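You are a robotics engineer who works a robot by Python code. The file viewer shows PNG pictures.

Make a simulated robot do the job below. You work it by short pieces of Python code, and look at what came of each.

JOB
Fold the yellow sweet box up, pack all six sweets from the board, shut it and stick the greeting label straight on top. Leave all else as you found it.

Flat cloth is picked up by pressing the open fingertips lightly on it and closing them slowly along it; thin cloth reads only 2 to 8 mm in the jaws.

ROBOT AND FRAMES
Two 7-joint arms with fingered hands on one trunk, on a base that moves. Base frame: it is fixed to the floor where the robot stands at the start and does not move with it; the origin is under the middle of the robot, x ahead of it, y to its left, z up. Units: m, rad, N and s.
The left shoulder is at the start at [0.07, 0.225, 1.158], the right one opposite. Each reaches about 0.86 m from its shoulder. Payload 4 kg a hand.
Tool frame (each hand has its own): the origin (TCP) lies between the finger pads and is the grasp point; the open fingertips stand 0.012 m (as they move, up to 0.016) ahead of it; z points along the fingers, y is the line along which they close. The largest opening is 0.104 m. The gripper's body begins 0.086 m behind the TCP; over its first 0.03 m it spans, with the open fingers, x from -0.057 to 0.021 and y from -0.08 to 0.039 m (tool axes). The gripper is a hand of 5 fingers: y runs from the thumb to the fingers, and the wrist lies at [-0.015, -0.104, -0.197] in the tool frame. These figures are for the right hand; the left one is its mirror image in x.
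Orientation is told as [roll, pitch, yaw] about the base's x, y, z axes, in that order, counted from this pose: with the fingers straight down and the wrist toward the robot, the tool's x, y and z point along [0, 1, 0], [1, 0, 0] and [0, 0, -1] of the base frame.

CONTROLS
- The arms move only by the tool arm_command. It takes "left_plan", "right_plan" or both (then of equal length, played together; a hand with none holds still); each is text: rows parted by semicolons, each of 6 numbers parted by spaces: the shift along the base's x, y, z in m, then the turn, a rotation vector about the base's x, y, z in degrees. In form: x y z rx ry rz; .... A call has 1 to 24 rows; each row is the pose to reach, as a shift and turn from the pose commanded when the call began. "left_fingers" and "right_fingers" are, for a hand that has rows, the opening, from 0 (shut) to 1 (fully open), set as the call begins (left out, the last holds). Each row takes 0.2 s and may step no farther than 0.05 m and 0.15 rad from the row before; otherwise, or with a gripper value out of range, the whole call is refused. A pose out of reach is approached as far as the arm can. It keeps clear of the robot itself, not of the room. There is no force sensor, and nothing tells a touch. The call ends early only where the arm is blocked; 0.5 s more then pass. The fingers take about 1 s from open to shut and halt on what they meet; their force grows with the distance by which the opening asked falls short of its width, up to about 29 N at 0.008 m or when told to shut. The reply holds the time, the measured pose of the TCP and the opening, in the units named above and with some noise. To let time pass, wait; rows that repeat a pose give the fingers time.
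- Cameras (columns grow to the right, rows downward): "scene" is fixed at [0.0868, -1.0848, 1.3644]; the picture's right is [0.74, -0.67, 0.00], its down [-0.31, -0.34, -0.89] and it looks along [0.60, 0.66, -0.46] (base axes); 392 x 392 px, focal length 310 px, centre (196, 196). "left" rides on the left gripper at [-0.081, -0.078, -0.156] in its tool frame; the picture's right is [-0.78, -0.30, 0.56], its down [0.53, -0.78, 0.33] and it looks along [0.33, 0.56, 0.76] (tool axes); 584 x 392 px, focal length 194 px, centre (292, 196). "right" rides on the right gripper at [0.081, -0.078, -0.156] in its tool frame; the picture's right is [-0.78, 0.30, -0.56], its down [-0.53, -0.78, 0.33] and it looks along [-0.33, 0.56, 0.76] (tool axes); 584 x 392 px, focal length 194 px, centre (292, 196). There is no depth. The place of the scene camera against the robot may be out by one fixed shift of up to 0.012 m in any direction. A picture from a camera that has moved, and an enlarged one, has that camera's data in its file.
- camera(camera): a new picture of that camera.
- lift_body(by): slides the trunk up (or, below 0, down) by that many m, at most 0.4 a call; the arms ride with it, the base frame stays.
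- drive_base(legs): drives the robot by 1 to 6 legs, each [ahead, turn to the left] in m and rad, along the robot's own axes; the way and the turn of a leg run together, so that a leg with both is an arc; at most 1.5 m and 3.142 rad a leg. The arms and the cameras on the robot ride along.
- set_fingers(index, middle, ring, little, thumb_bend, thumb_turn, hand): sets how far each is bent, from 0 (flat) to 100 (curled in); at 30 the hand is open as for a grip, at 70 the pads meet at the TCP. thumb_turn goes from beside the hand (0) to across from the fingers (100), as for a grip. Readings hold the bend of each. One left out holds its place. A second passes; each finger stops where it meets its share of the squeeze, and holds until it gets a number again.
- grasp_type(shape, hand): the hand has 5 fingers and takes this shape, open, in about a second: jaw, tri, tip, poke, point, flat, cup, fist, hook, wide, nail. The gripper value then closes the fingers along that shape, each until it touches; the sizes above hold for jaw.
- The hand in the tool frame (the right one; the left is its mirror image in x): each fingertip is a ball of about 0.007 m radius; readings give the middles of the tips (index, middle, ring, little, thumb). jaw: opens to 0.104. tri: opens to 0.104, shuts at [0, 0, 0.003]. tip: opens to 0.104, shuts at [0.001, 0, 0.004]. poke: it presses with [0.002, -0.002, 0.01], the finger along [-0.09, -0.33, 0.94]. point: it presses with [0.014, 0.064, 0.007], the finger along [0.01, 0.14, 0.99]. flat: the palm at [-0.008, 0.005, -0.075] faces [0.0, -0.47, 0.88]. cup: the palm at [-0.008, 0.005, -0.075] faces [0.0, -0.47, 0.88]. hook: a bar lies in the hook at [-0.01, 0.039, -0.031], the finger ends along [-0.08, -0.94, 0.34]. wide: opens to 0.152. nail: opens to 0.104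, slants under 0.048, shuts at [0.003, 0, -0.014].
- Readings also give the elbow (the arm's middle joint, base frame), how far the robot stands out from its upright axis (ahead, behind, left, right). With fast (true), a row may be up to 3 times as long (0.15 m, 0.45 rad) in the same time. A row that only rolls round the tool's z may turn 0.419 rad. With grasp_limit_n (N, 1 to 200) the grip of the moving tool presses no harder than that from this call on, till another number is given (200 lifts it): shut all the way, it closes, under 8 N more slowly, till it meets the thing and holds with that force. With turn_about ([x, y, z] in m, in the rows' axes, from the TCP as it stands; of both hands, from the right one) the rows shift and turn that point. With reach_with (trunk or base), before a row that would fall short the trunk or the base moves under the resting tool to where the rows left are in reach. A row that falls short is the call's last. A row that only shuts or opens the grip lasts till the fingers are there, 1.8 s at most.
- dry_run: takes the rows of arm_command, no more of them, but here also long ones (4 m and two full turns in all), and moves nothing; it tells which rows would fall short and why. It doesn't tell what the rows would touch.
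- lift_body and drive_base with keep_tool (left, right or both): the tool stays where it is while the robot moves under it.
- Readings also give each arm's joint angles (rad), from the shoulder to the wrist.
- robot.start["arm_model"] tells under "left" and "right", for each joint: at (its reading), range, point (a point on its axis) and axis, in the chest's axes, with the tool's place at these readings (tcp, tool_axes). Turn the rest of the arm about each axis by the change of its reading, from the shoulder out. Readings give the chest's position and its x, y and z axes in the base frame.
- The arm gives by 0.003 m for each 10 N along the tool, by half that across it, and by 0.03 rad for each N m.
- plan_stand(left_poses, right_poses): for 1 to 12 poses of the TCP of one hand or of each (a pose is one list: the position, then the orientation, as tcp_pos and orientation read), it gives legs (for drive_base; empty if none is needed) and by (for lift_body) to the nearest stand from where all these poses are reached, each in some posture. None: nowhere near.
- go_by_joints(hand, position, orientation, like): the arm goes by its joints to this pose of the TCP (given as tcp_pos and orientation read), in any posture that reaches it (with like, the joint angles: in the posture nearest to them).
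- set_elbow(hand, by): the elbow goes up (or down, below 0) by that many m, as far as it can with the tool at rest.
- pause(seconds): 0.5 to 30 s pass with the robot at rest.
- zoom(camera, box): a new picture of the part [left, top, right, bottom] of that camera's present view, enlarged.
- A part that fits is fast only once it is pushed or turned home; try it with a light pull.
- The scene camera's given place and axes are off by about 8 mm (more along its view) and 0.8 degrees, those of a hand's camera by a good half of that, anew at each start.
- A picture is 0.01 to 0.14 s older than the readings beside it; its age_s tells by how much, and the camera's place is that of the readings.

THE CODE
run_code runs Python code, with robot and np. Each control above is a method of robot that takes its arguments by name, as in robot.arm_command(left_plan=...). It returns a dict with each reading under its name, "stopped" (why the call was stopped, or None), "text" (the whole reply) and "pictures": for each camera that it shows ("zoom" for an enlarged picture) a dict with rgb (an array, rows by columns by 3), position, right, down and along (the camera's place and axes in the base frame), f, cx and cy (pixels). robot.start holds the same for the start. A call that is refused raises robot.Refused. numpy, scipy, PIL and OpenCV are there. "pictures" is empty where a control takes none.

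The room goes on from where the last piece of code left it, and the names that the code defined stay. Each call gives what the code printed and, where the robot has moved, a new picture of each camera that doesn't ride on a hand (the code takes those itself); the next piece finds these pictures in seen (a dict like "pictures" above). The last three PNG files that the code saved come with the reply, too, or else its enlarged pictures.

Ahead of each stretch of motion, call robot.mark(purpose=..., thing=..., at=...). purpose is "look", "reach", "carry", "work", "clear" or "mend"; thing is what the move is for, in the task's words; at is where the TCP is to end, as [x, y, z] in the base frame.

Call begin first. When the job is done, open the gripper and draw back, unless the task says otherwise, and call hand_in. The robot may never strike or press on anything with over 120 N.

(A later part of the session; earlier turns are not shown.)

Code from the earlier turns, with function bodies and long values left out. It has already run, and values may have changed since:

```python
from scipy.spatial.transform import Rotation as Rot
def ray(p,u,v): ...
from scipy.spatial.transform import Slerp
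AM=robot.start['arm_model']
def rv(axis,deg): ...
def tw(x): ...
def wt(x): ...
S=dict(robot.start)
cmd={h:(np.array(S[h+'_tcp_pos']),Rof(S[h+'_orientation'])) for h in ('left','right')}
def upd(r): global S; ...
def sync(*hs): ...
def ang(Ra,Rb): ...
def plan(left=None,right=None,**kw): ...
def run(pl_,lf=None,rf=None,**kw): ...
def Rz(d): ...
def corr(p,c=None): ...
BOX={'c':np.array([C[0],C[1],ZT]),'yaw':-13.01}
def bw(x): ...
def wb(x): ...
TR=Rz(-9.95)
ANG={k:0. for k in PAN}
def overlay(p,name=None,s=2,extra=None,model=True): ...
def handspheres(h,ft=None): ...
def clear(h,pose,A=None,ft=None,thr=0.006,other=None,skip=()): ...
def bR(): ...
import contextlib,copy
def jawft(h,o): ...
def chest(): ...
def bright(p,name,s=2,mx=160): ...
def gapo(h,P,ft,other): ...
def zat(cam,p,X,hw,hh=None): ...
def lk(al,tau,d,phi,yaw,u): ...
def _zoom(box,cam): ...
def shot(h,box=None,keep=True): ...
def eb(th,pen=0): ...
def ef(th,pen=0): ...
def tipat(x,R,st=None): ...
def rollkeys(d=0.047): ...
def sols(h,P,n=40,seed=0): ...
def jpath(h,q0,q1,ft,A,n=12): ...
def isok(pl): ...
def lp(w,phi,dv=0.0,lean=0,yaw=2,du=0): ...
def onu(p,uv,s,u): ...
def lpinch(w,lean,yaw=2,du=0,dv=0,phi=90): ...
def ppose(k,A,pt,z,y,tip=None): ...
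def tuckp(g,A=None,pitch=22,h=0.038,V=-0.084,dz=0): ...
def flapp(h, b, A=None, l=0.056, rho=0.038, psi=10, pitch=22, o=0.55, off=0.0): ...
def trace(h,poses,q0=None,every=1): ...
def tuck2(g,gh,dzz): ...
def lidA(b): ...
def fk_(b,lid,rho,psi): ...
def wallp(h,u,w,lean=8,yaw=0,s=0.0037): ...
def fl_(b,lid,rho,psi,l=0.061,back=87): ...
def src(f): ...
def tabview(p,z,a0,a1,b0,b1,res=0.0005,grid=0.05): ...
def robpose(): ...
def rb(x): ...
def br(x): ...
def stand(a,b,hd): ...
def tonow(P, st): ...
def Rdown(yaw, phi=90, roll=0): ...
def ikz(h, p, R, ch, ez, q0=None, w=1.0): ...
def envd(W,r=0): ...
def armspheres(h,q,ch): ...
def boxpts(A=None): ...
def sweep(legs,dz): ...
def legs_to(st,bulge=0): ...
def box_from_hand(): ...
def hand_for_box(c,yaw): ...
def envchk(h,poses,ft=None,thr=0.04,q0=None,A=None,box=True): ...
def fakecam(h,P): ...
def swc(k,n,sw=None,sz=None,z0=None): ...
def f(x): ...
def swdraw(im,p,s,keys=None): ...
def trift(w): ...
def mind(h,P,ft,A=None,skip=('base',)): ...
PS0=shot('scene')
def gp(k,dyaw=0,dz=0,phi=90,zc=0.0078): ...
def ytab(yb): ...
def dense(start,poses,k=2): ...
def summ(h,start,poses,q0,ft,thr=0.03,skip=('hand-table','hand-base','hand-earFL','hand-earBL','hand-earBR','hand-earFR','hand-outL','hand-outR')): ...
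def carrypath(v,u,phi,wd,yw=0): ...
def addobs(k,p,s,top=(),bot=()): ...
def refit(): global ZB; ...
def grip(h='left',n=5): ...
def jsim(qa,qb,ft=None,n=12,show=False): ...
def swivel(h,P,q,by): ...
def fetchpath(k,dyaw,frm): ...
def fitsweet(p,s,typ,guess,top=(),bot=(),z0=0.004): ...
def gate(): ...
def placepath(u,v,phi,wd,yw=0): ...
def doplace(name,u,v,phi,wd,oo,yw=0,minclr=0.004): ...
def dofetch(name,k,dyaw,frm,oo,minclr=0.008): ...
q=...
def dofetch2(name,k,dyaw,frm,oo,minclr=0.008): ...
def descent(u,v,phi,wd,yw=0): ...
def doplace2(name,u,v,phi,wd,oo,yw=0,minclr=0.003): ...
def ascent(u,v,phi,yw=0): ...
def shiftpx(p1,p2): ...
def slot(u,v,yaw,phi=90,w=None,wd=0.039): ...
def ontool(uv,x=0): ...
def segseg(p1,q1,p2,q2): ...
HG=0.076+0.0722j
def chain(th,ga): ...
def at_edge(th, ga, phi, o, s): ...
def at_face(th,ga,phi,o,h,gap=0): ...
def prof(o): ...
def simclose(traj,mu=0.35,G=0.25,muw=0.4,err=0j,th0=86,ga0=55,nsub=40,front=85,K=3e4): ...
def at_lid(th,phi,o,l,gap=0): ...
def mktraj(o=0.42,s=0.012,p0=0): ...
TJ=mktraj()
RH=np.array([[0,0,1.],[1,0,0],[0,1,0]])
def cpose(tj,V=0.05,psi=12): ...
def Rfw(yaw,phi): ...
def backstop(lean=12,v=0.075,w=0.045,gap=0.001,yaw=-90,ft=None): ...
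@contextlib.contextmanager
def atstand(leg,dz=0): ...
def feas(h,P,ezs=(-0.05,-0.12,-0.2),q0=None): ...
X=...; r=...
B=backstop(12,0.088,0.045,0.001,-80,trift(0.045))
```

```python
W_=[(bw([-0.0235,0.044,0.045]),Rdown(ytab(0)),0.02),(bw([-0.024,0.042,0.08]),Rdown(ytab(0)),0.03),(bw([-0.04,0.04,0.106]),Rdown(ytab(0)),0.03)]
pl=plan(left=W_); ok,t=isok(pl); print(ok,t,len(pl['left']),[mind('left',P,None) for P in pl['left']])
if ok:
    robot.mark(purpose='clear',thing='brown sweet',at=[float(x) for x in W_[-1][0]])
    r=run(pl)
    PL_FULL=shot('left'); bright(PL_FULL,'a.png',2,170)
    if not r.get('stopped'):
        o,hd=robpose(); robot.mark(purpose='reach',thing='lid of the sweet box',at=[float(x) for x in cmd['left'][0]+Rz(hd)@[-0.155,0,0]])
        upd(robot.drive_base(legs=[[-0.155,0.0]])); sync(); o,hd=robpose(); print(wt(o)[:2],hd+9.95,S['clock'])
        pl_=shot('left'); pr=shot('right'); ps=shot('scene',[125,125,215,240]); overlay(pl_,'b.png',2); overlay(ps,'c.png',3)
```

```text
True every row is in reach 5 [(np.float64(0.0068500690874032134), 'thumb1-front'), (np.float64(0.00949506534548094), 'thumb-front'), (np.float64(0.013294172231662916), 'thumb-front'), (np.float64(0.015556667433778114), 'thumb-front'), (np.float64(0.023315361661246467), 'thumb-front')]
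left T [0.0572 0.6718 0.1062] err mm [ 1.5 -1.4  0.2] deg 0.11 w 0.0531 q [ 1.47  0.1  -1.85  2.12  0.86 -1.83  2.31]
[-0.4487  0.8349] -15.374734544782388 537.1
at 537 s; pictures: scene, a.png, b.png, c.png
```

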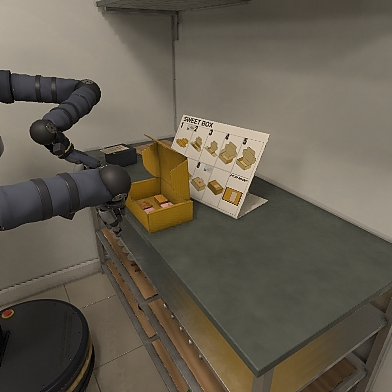

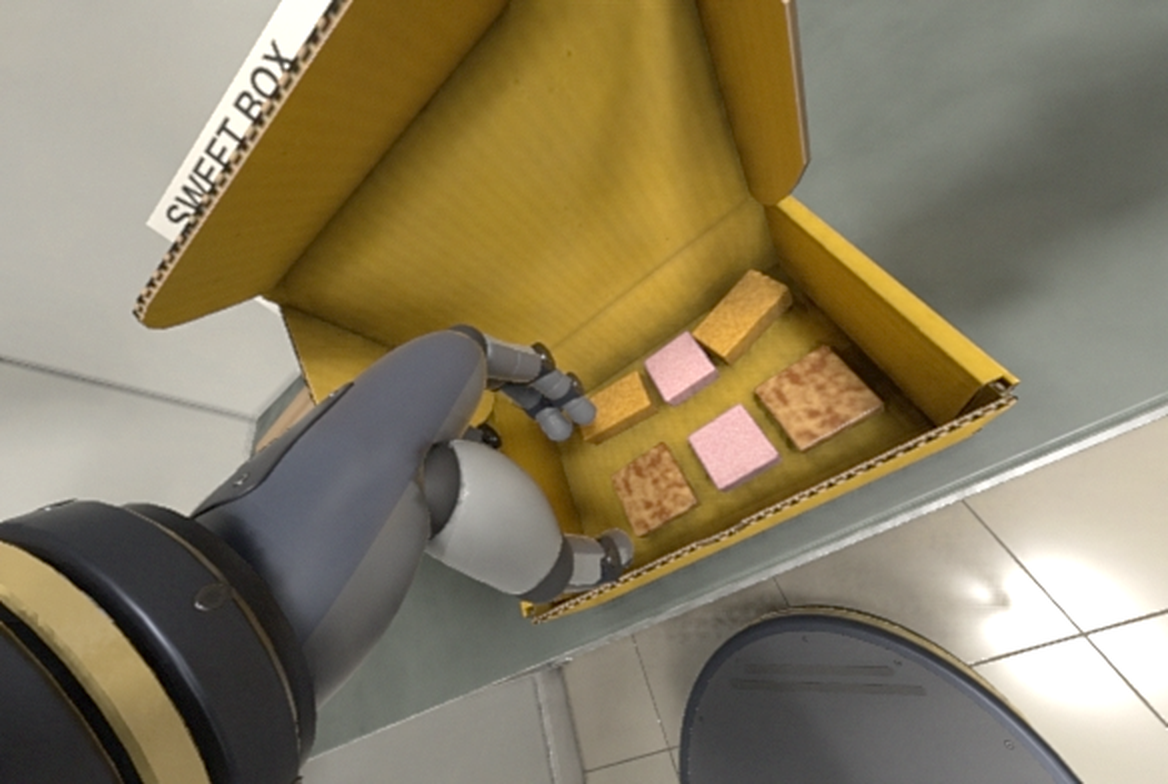

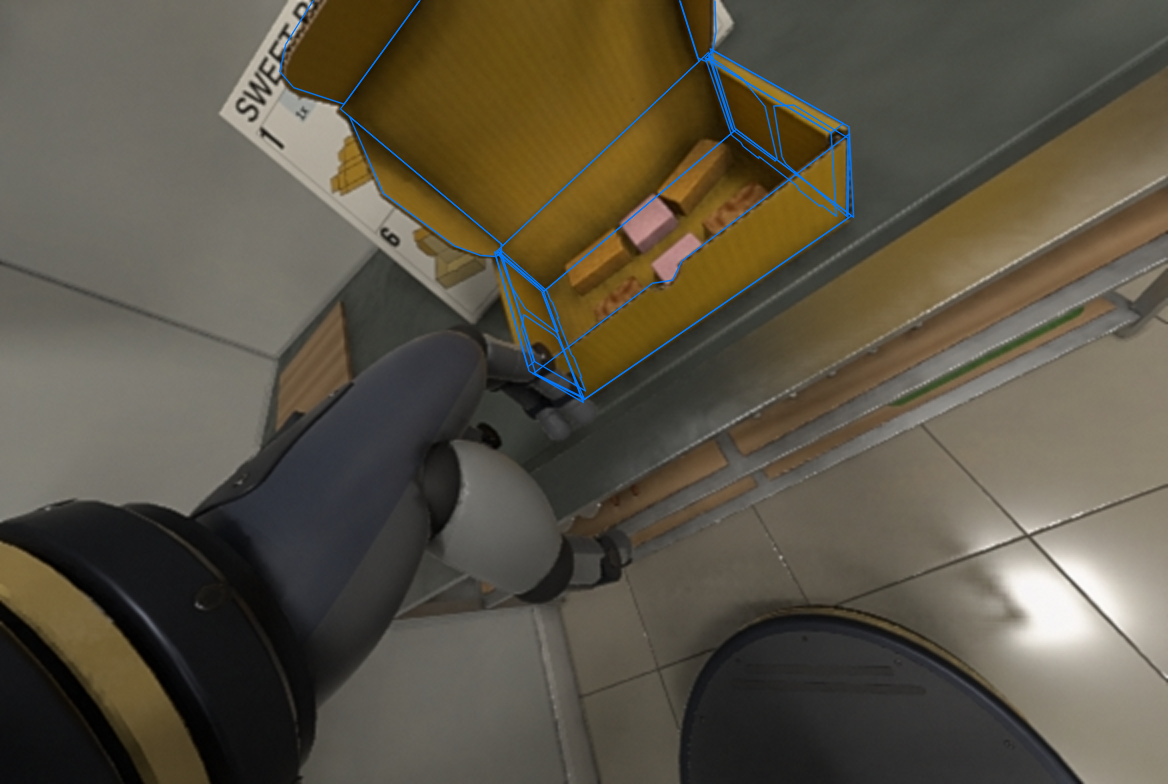

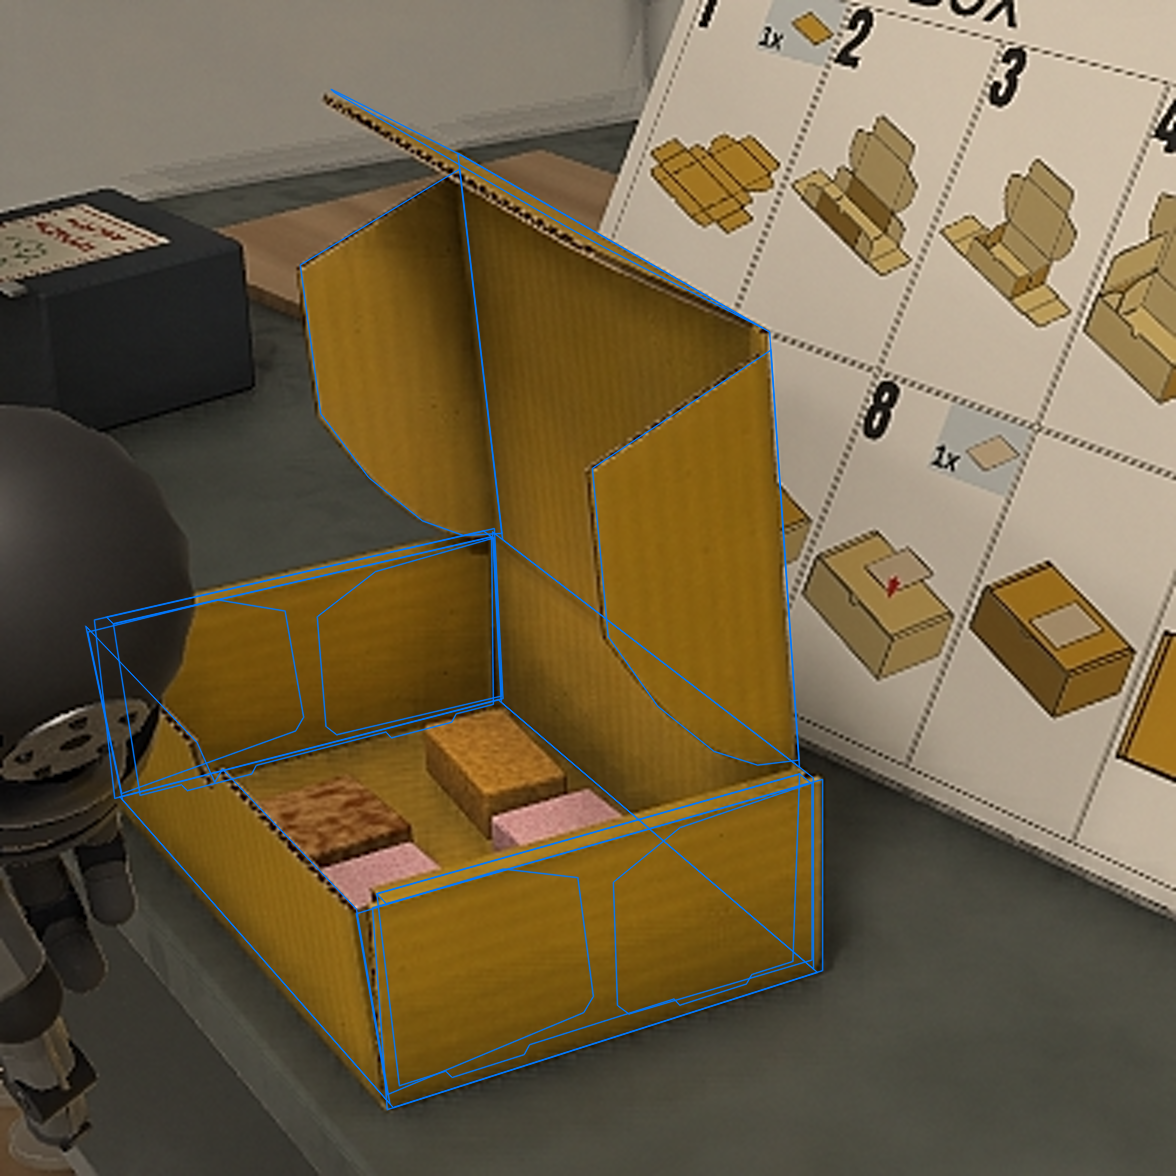

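```python
za=zat('left',pl_,bw([0.06,0.108,0.08]),36,24); zb2=zat('left',PL_FULL if False else pl_,bw([0.06,-0.108,0.085]),36,24)
bright(za,'a.png',2,140); bright(zb2,'b.png',2,140)
zc_=zat('right',pr,bw([0.03,0,0.12]),100,67); overlay(zc_,'c.png',2)
```

```text
at 537 s; pictures: a.png, b.png, c.png
```

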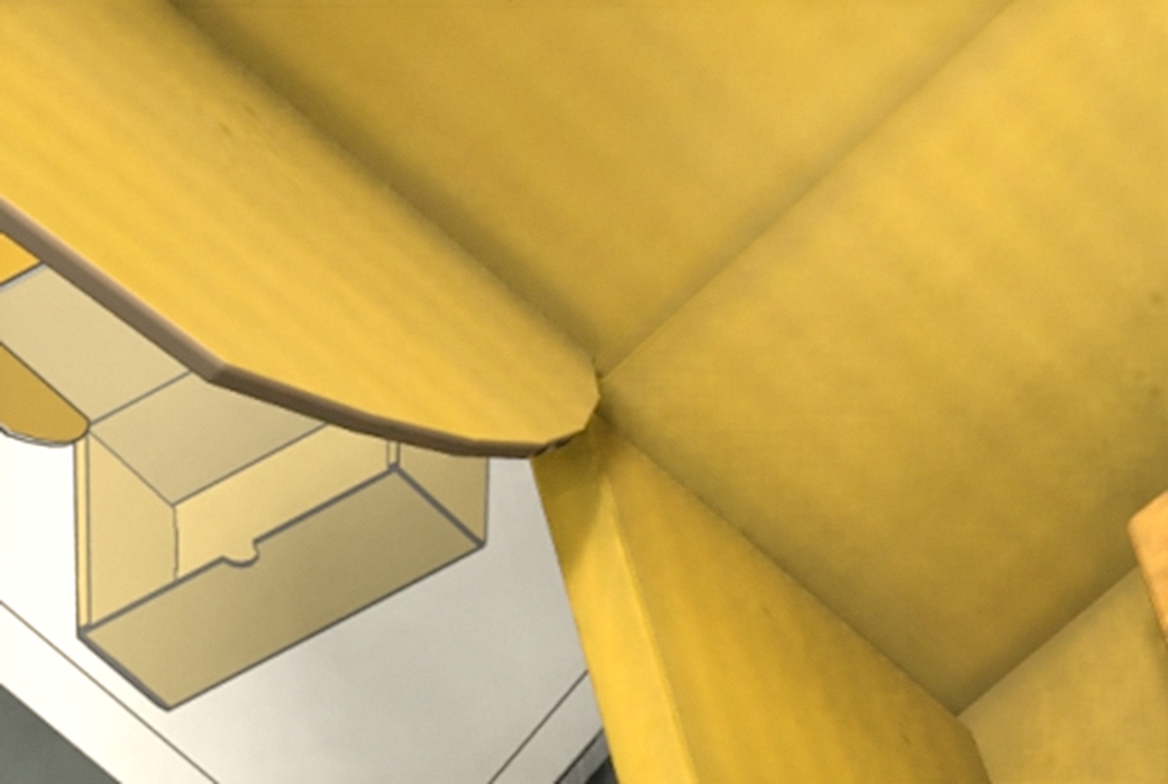

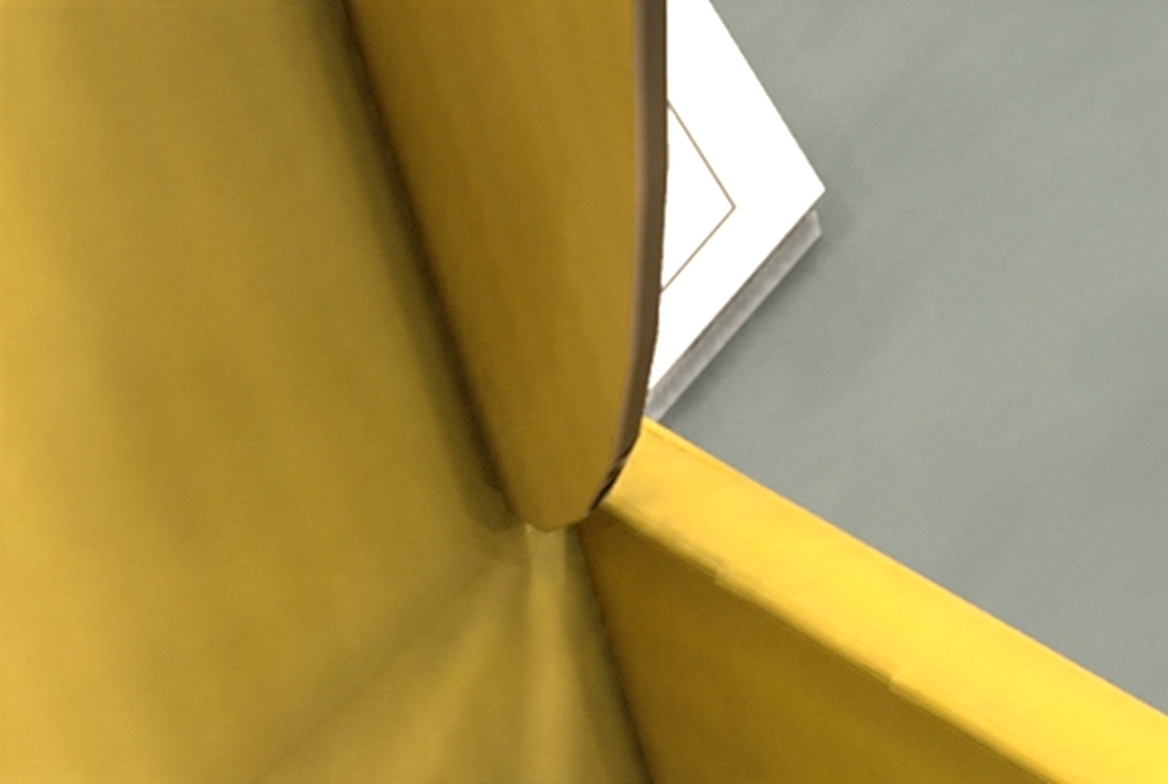

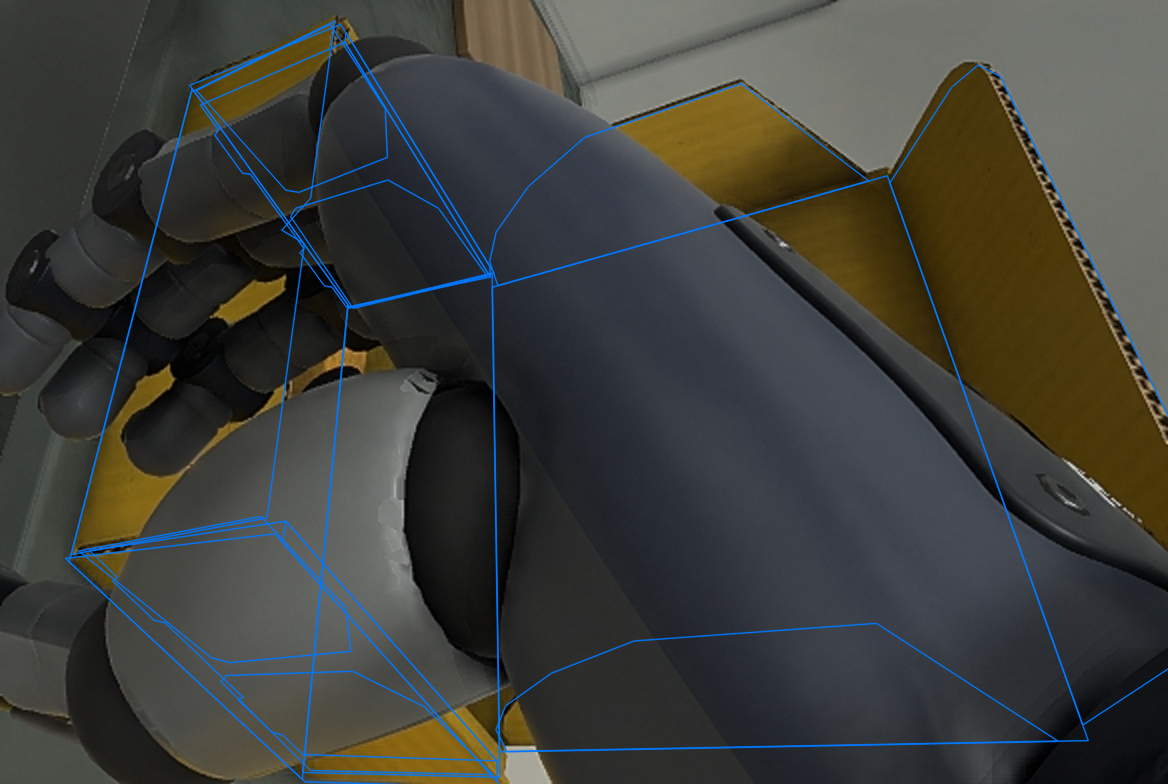

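```python
def onbox(p,s,uv,axis,val):
    o,d=ray(corr(p),uv[0]/s,uv[1]/s); o=wb(o); d=d@bR(); return o+d*(val-o[axis])/d[axis]
for uv in ((606,480),(636,600),(688,770),(533,462),(570,600),(615,770)): print('wallL top',uv,np.round(onbox(za,2,uv,2,0.0732),4))
for uv in ((598,376),(520,292),(400,195),(200,30),(958,712),(780,555),(640,440)): print('on back/lid',uv,np.round(onbox(za,2,uv,0,0.075),4))
for uv in ((222,365),(215,383)): print('flap vertex',uv,np.round(onbox(za,2,uv,0,0.0094),4))
for uv in ((604,503),(720,575),(895,688),(1040,778),(645,418),(900,565),(1160,712)): print('wallR top',uv,np.round(onbox(zb2,2,uv,2,0.0732),4))
for uv in ((515,520),(440,290),(345,10),(570,535),(650,775)): print('on back/lid R',uv,np.round(onbox(zb2,2,uv,0,0.075),4))
im=overlay(za,'a.png',2)
z2=zat('left',pl_,bw([0.066,0.109,0.076]),15,10); bright(z2,'b.png',2,130)
z3=zat('scene',PS0,bw([0.05,0.109,0.08]),12); bright(z3,'c.png',3,130)
```

```text
wallL top (606, 480) [0.0558 0.1134 0.0732]
wallL top (636, 600) [0.0337 0.1141 0.0732]
wallL top (688, 770) [0.0038 0.1139 0.0732]
wallL top (533, 462) [0.0694 0.1222 0.0732]
wallL top (570, 600) [0.0426 0.1224 0.0732]
wallL top (615, 770) [0.0124 0.1227 0.0732]
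on back/lid (598, 376) [0.075  0.1109 0.0724]
on back/lid (520, 292) [0.075  0.1093 0.0862]
on back/lid (400, 195) [0.075  0.11   0.1034]
on back/lid (200, 30) [0.075  0.1106 0.1298]
on back/lid (958, 712) [0.075  0.1136 0.0026]
on back/lid (780, 555) [0.075  0.113  0.0385]
on back/lid (640, 440) [0.075  0.1135 0.0628]
flap vertex (222, 365) [0.0094 0.1121 0.1342]
flap vertex (215, 383) [0.0094 0.1139 0.1335]
wallR top (604, 503) [ 0.0652 -0.1086  0.0732]
wallR top (720, 575) [ 0.0432 -0.1085  0.0732]
wallR top (895, 688) [ 0.013  -0.1081  0.0732]
wallR top (1040, 778) [-0.0091 -0.108   0.0732]
wallR top (645, 418) [ 0.0712 -0.1161  0.0732]
wallR top (900, 565) [ 0.0258 -0.116   0.0732]
wallR top (1160, 712) [-0.0126 -0.116   0.0732]
on back/lid R (515, 520) [ 0.075  -0.1039  0.0725]
on back/lid R (440, 290) [ 0.075  -0.1043  0.0933]
on back/lid R (345, 10) [ 0.075  -0.1045  0.1161]
on back/lid R (570, 535) [ 0.075  -0.1081  0.0676]
on back/lid R (650, 775) [ 0.075  -0.108   0.0426]
at 537 s; pictures: a.png, b.png, c.png
```

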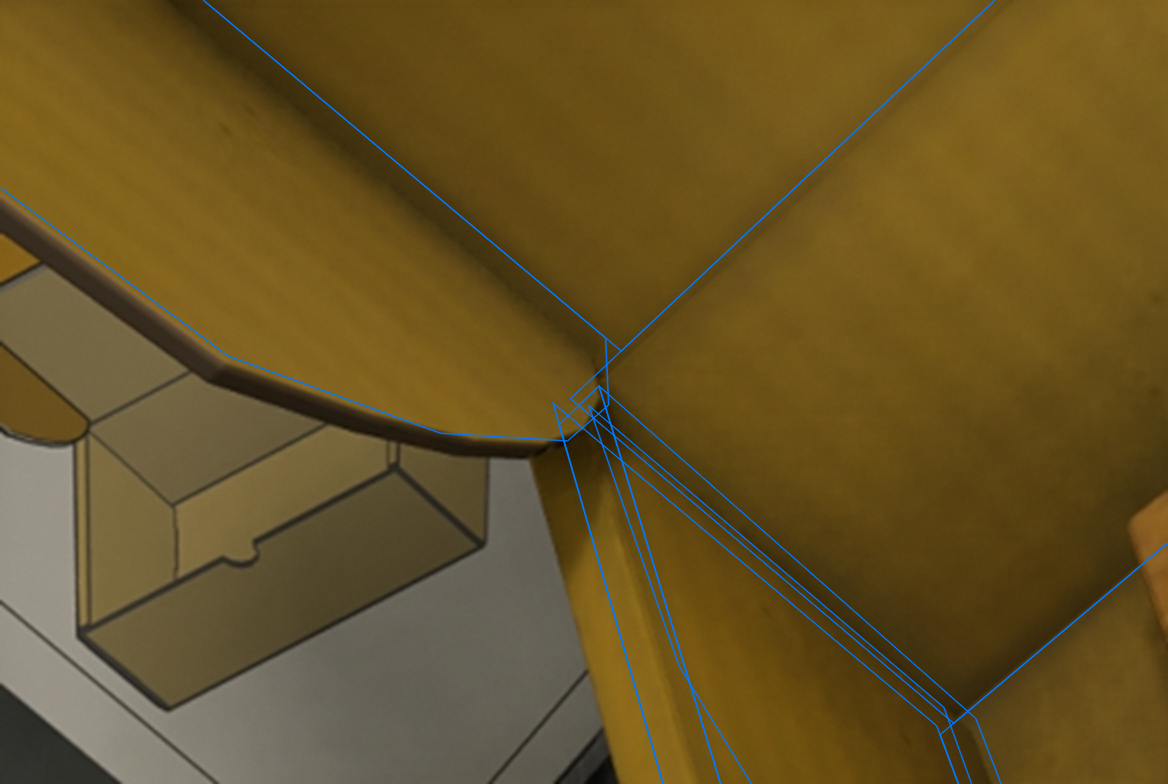

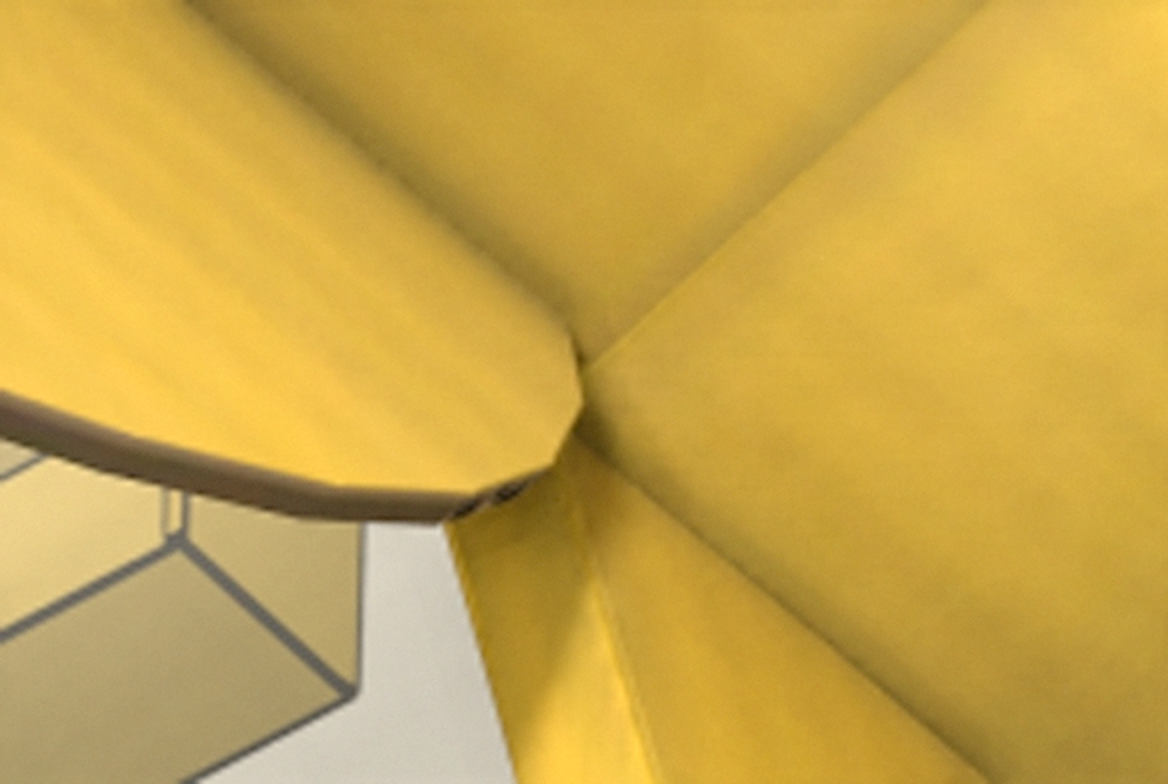

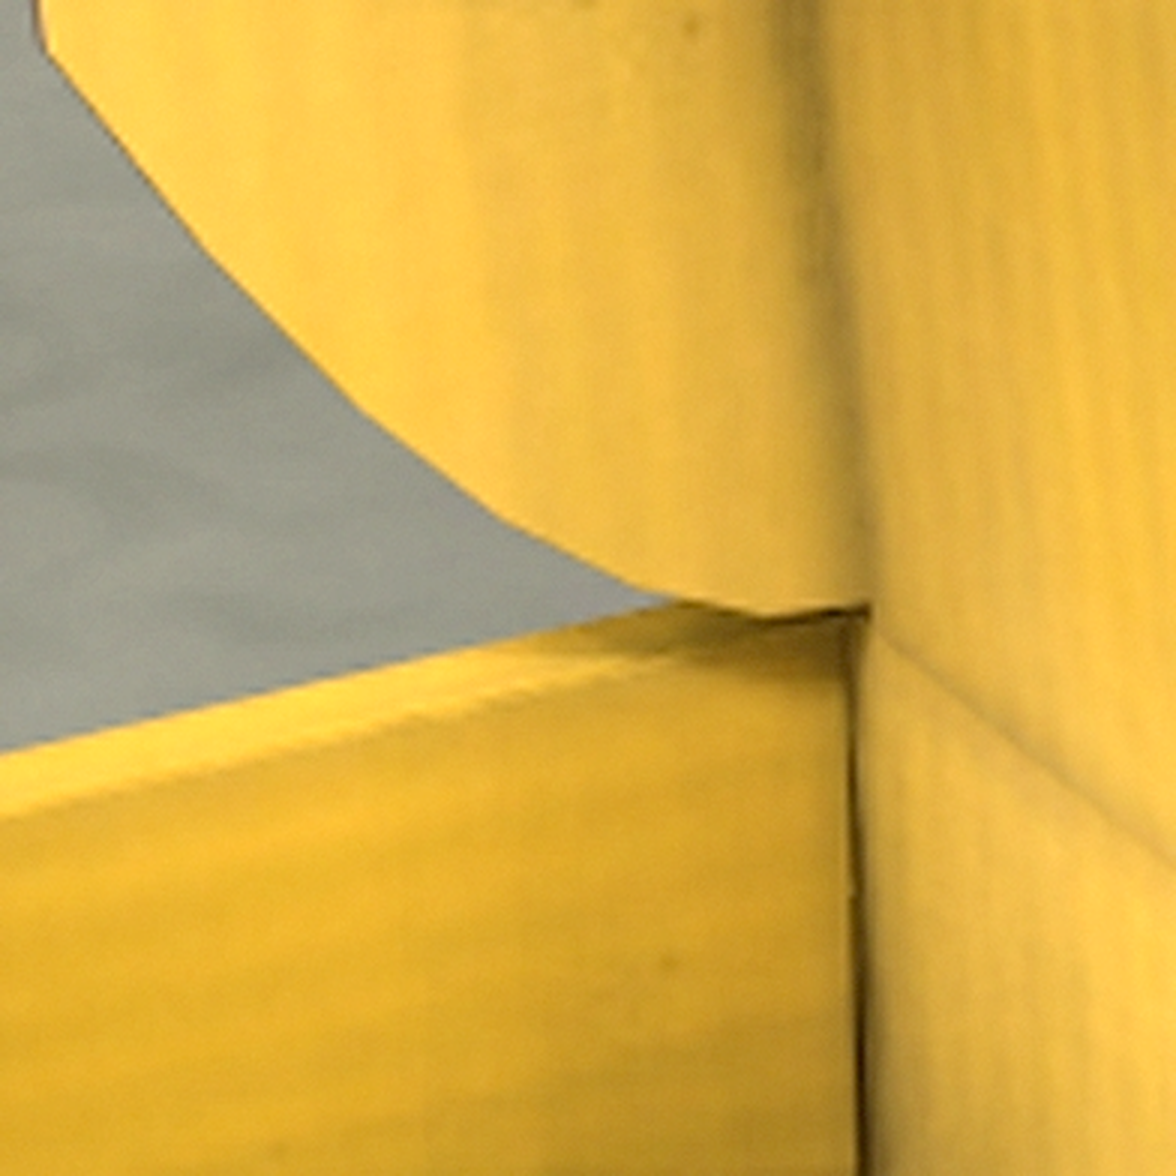

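```python
import inspect
from PIL import Image
ps=shot('scene'); 
z=shot('scene',[110,110,240,240])
Image.fromarray(z['rgb']).save('a.png')
pl_=shot('left'); pr_=shot('right')
Image.fromarray(pl_['rgb']).resize((1168,784),Image.LANCZOS).save('b.png')
Image.fromarray(pr_['rgb']).resize((1168,784),Image.LANCZOS).save('c.png')
```

```text
at 537 s; pictures: a.png, b.png, c.png
```

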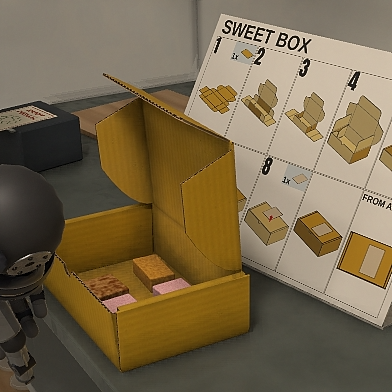

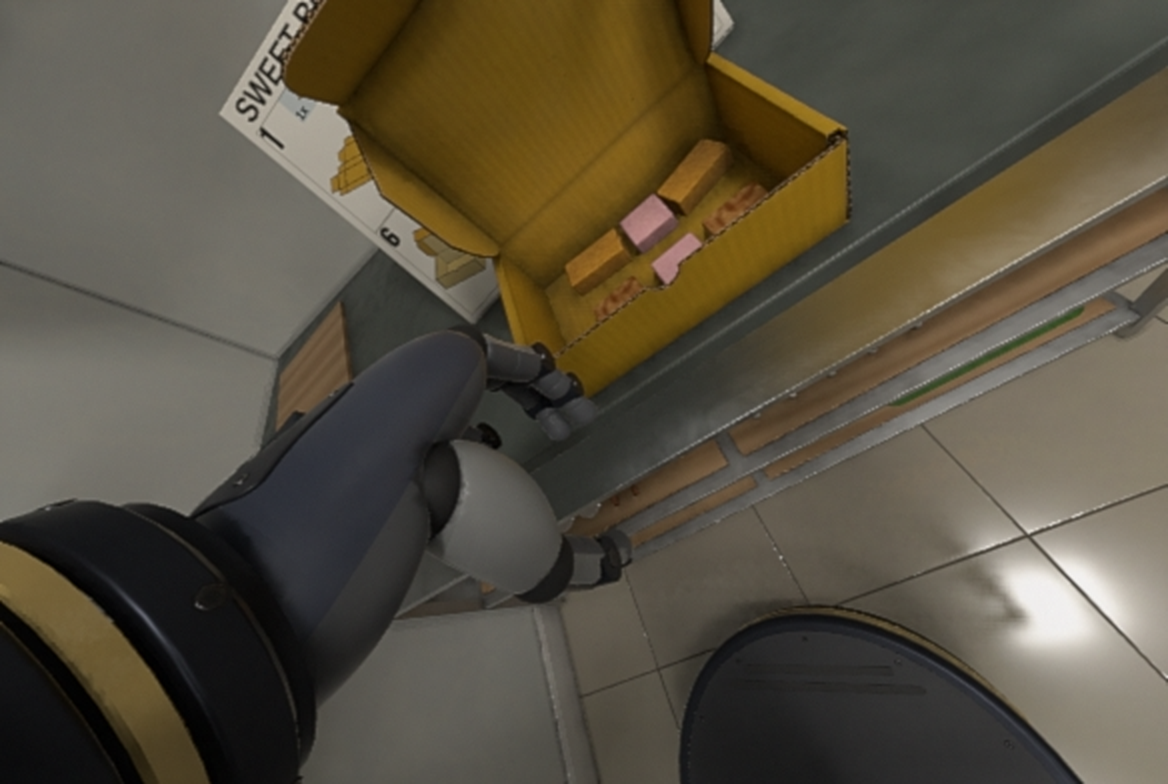

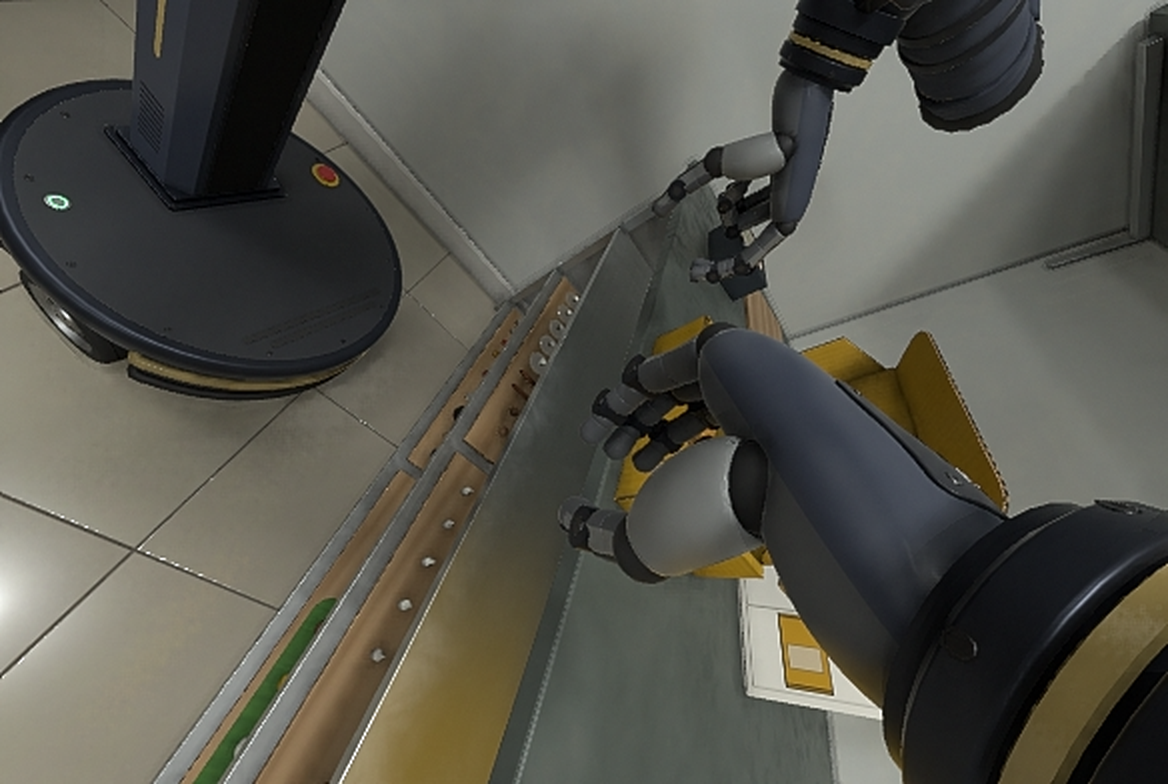

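```python
BOX0={k:np.copy(v) for k,v in BOX.items()}
BOX['c']=BOX['c']+bR()@np.array([0,0.002,0])
ftL=trift(0.045)
BS=backstop(lean=12,v=0.088,w=0.058,gap=0.001,yaw=-80,ft=ftL)
print('BS',wt(BS[0]),wb(BS[0]))
TJ=mktraj()
for i in (0,1,6,13,16,23):
    P=cpose(TJ[i]); print(i,np.round(wb(P[0]),4),np.round(wt(P[0]),3),TJ[i][1])
def slerpR(Ra,Rb,t): return Slerp([0,1],Rot.from_matrix([Ra,Rb]))(t).as_matrix()
RL0=cmd['left'][1]
wl=[(tw([0.0,0.83,0.13]),slerpR(RL0,BS[1],0.3)),(tw([0.13,0.84,0.13]),slerpR(RL0,BS[1],0.75)),(tw([0.19,0.79,0.12]),BS[1]),(BS[0]+bR()@[0.008,0.005,0.025],BS[1]),(BS[0]+bR()@[0.004,0,0],BS[1],0.02)]
P0=cpose(TJ[0]); RR0=cmd['right'][1]
print('angle',np.degrees(ang(RR0,P0[1])))
wr=[(tw([-0.10,0.50,0.2]),slerpR(RR0,P0[1],0.35)),(tw([-0.07,0.6,0.32]),slerpR(RR0,P0[1],0.8)),(P0[0]+[0,0,0.02]+bR()@[-0.03,0,0.005],P0[1]),(P0[0]+[0,0,0.015],P0[1],0.02)]
pl=plan(left=wl,right=wr)
print(len(pl['left']))
summ('left',cmd['left'],pl['left'],S['left_joint angles'],ftL)
q=summ('right',cmd['right'],pl['right'],S['right_joint angles'],jawft(0.42*0.104))
summ('right',pl['right'][-1],[cpose(t) for t in TJ[:7]],q,jawft(0.42*0.104))
print(isok(pl))
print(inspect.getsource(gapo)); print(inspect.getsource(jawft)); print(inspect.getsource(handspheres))
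```

```text
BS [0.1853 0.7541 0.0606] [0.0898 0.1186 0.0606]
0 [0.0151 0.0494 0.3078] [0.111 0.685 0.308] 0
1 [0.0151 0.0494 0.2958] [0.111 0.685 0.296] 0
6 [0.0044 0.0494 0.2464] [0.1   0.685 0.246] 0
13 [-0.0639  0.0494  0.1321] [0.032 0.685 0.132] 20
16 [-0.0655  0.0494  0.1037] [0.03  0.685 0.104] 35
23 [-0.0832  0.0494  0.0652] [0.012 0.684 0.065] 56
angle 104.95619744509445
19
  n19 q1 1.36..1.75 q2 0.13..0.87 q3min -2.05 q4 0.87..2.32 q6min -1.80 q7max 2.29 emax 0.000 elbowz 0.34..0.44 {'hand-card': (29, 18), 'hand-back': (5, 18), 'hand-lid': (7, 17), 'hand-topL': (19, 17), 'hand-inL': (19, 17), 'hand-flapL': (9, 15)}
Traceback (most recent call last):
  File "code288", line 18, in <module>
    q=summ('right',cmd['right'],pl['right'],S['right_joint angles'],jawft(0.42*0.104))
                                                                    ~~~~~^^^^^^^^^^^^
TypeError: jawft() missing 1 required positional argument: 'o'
at 537 s; pictures: none, as the robot has not moved
```

```python
ftR=jawft('right',0.42)
q=summ('right',cmd['right'],pl['right'],S['right_joint angles'],ftR)
print(np.round(q,2))
q2=summ('right',pl['right'][-1],[cpose(t) for t in TJ],q,ftR)
print(np.round(q2,2), AM['right']['range'])
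print(isok(pl))
```

```text
  n19 q1 -0.34..0.64 q2 -0.06..1.51 q3min -0.81 q4 1.79..2.42 q6min -1.23 q7max -1.70 emax 0.000 elbowz 0.08..0.38 {'hand-tuck': (25, 18)}
[ 0.19 -0.06 -0.34  1.88  2.54 -0.17 -2.46]
  n24 q1 -0.21..0.39 q2 -0.13..0.63 q3min -1.03 q4 1.75..2.16 q6min -0.44 q7max -1.91 emax 0.000 elbowz 0.08..0.15 {'hand-front': (-2, 16), 'hand-tuck': (-8, 2)}
[ 0.32  0.62 -1.03  2.09  2.76  0.79 -1.91] [[-1.15192, 2.96706], [-0.40143, 2.56563], [-2.56563, 2.56563], [0.03491, 2.51327], [-2.86234, 2.86234], [-2.00713, 2.00713], [-3.00197, 3.00197]]
(True, 'every row is in reach')
at 537 s; pictures: scene
```

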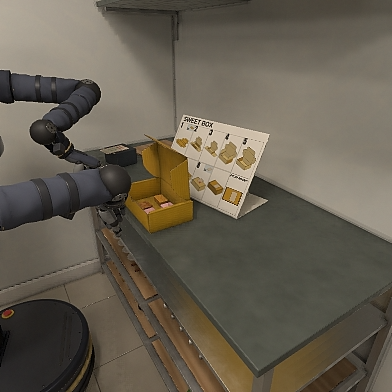

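```python
wl=[(tw([0.0,0.835,0.13]),slerpR(RL0,BS[1],0.3)),(tw([0.13,0.848,0.13]),slerpR(RL0,BS[1],0.75)),(tw([0.193,0.80,0.115]),BS[1]),(BS[0]+bR()@[0.009,0.008,0.02],BS[1]),(BS[0]+bR()@[0.004,0,0],BS[1],0.02)]
pl=plan(left=wl,right=wr)
summ('left',cmd['left'],pl['left'],S['left_joint angles'],ftL)
ok=isok(pl); print(ok)
if ok[0]:
    robot.mark(purpose='reach',thing='lid of the sweet box',at=[float(x) for x in pl['right'][-1][0]])
    run(pl,lf=0.045/0.104,rf=0.42,grasp_limit_n=200)
    PL1=shot('left'); PR1=shot('right'); Z1=shot('scene',[115,105,225,240])
    overlay(PL1,'a.png'); overlay(PR1,'b.png'); overlay(Z1,'c.png')
```

```text
n19 q1 1.36..1.76 q2 0.13..0.89 q3min -2.06 q4 0.87..2.33 q6min -1.80 q7max 2.29 emax 0.000 elbowz 0.34..0.44 {'hand-card': (29, 18), 'hand-back': (5, 18), 'hand-lid': (8, 18), 'hand-topL': (17, 17), 'hand-inL': (17, 17), 'hand-flapL': (11, 16)}
(True, 'every row is in reach')
left T [0.1908 0.7562 0.0614] err mm [1.5 2.2 0.8] deg 0.3 w 0.0439 q [ 1.38  0.38 -1.73  0.88  2.18 -0.95 -0.82]
right T [0.1109 0.6853 0.3223] err mm [ 0.2  0.6 -0.5] deg 0.22 w 0.0434 q [ 0.18 -0.06 -0.34  1.89  2.49 -0.17 -2.41]
at 542 s; pictures: scene, a.png, b.png, c.png
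```

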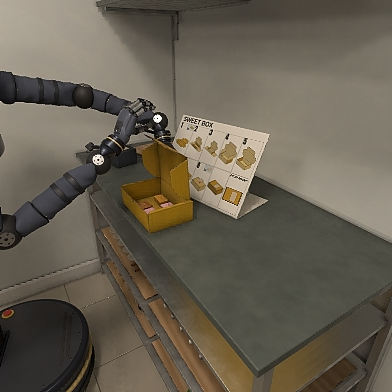

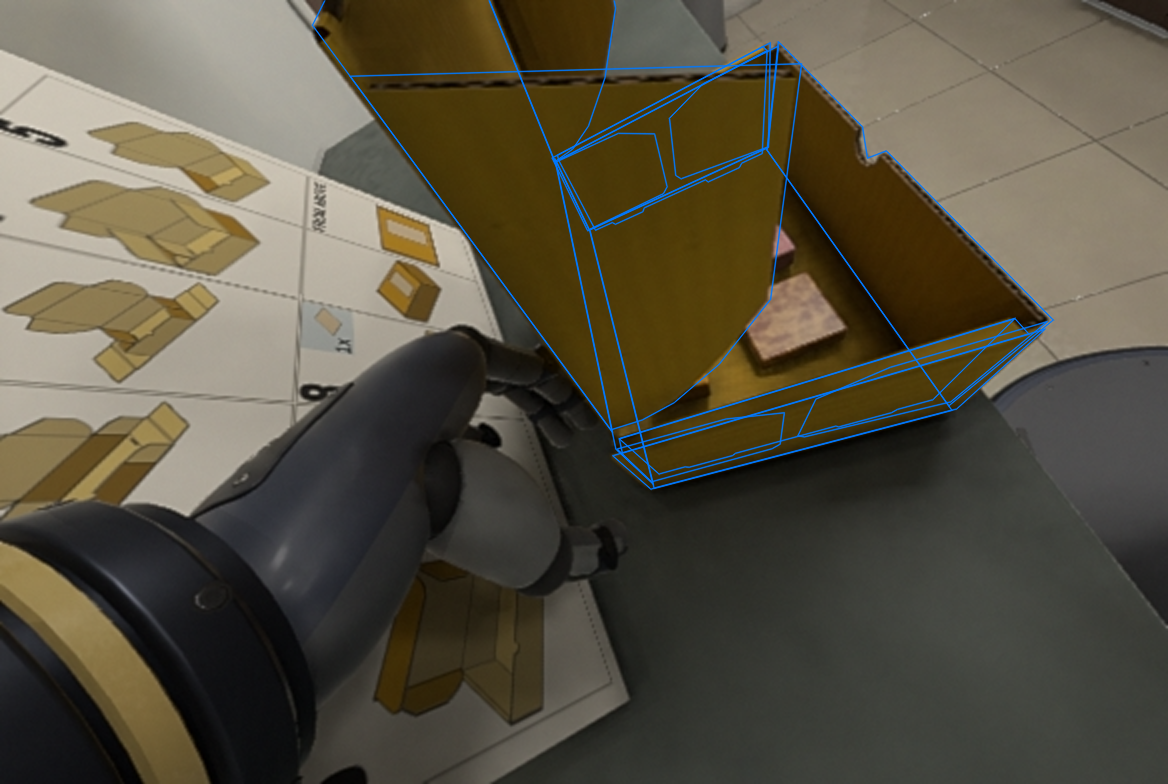

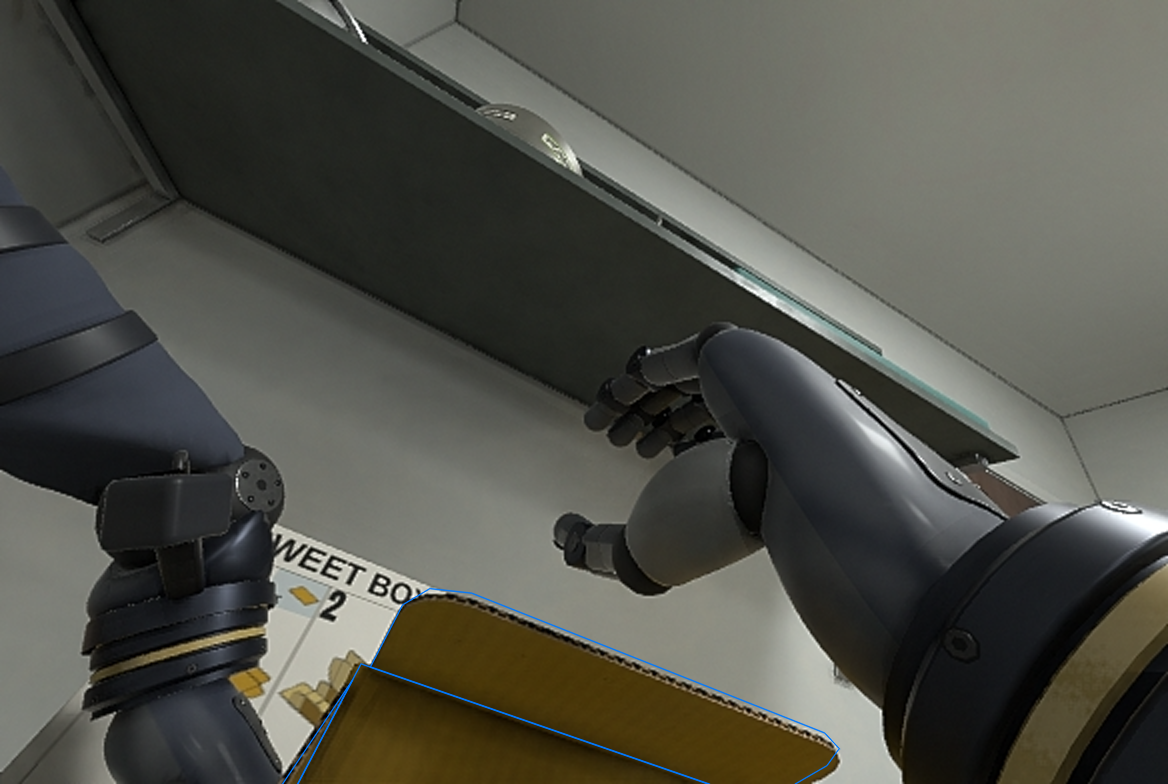

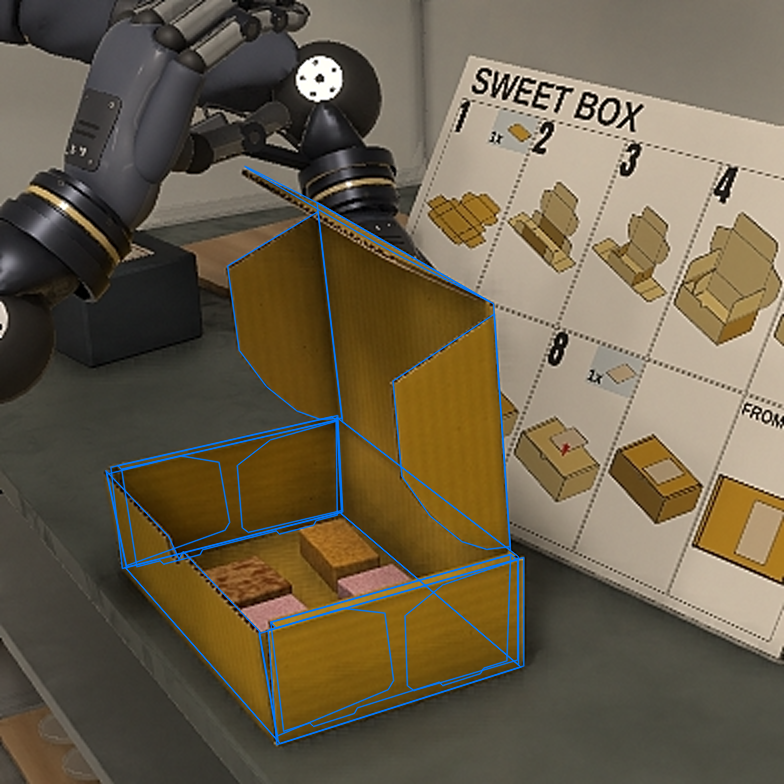

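```python
print(np.round(np.array(S['right_fingertips']),4), np.round(np.array(S['left_fingertips']),4))
TJ=mktraj()
ps=[cpose(t) for t in TJ[:9]]
ps=[(P[0]+[0,0,-0.001],P[1]) for P in ps]
ps=ps[:7]+dense(ps[6],ps[7:9],2)
BSc=(BS[0]+bR()@[-0.001,0,0],BS[1])
pl={'right':ps,'left':[( (cmd['left'][0]+BSc[0])/2,BS[1])]+[BSc]*(len(ps)-1)}
ok=isok(pl); print(ok)
if ok[0]:
    robot.mark(purpose='work',thing='tuck flap and lid of the sweet box',at=[float(x) for x in ps[-1][0]])
    run(pl)
    PL1=shot('left'); PR1=shot('right'); Z1=shot('scene',[115,115,215,240])
    ANG['lid']=20; ANG['tuck']=108
    overlay(PL1,'a.png'); overlay(PR1,'b.png'); overlay(Z1,'c.png')
```

```text
[[ 0.0062  0.0279  0.0038]
 [-0.0104  0.029   0.0039]
 [-0.0273  0.0286  0.0002]
 [-0.0418  0.0308 -0.0116]
 [ 0.0003 -0.0291  0.0029]] [[-0.0092  0.0307  0.0042]
 [ 0.0078  0.0289  0.0037]
 [ 0.0247 -0.007  -0.0561]
 [ 0.036  -0.0078 -0.0622]
 [-0.0001 -0.0303  0.0025]]
(True, 'every row is in reach')
right T [0.0746 0.6868 0.2173] err mm [-0.8  2.2  0.6] deg 0.2 w 0.0437 q [-0.02 -0.   -0.34  1.84  2.79 -0.33 -2.73]
left T [0.1863 0.7559 0.0608] err mm [2.  1.8 0.2] deg 0.3 w 0.0439 q [ 1.38  0.39 -1.73  0.92  2.17 -0.93 -0.8 ]
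at 545 s; pictures: scene, a.png, b.png, c.png
```

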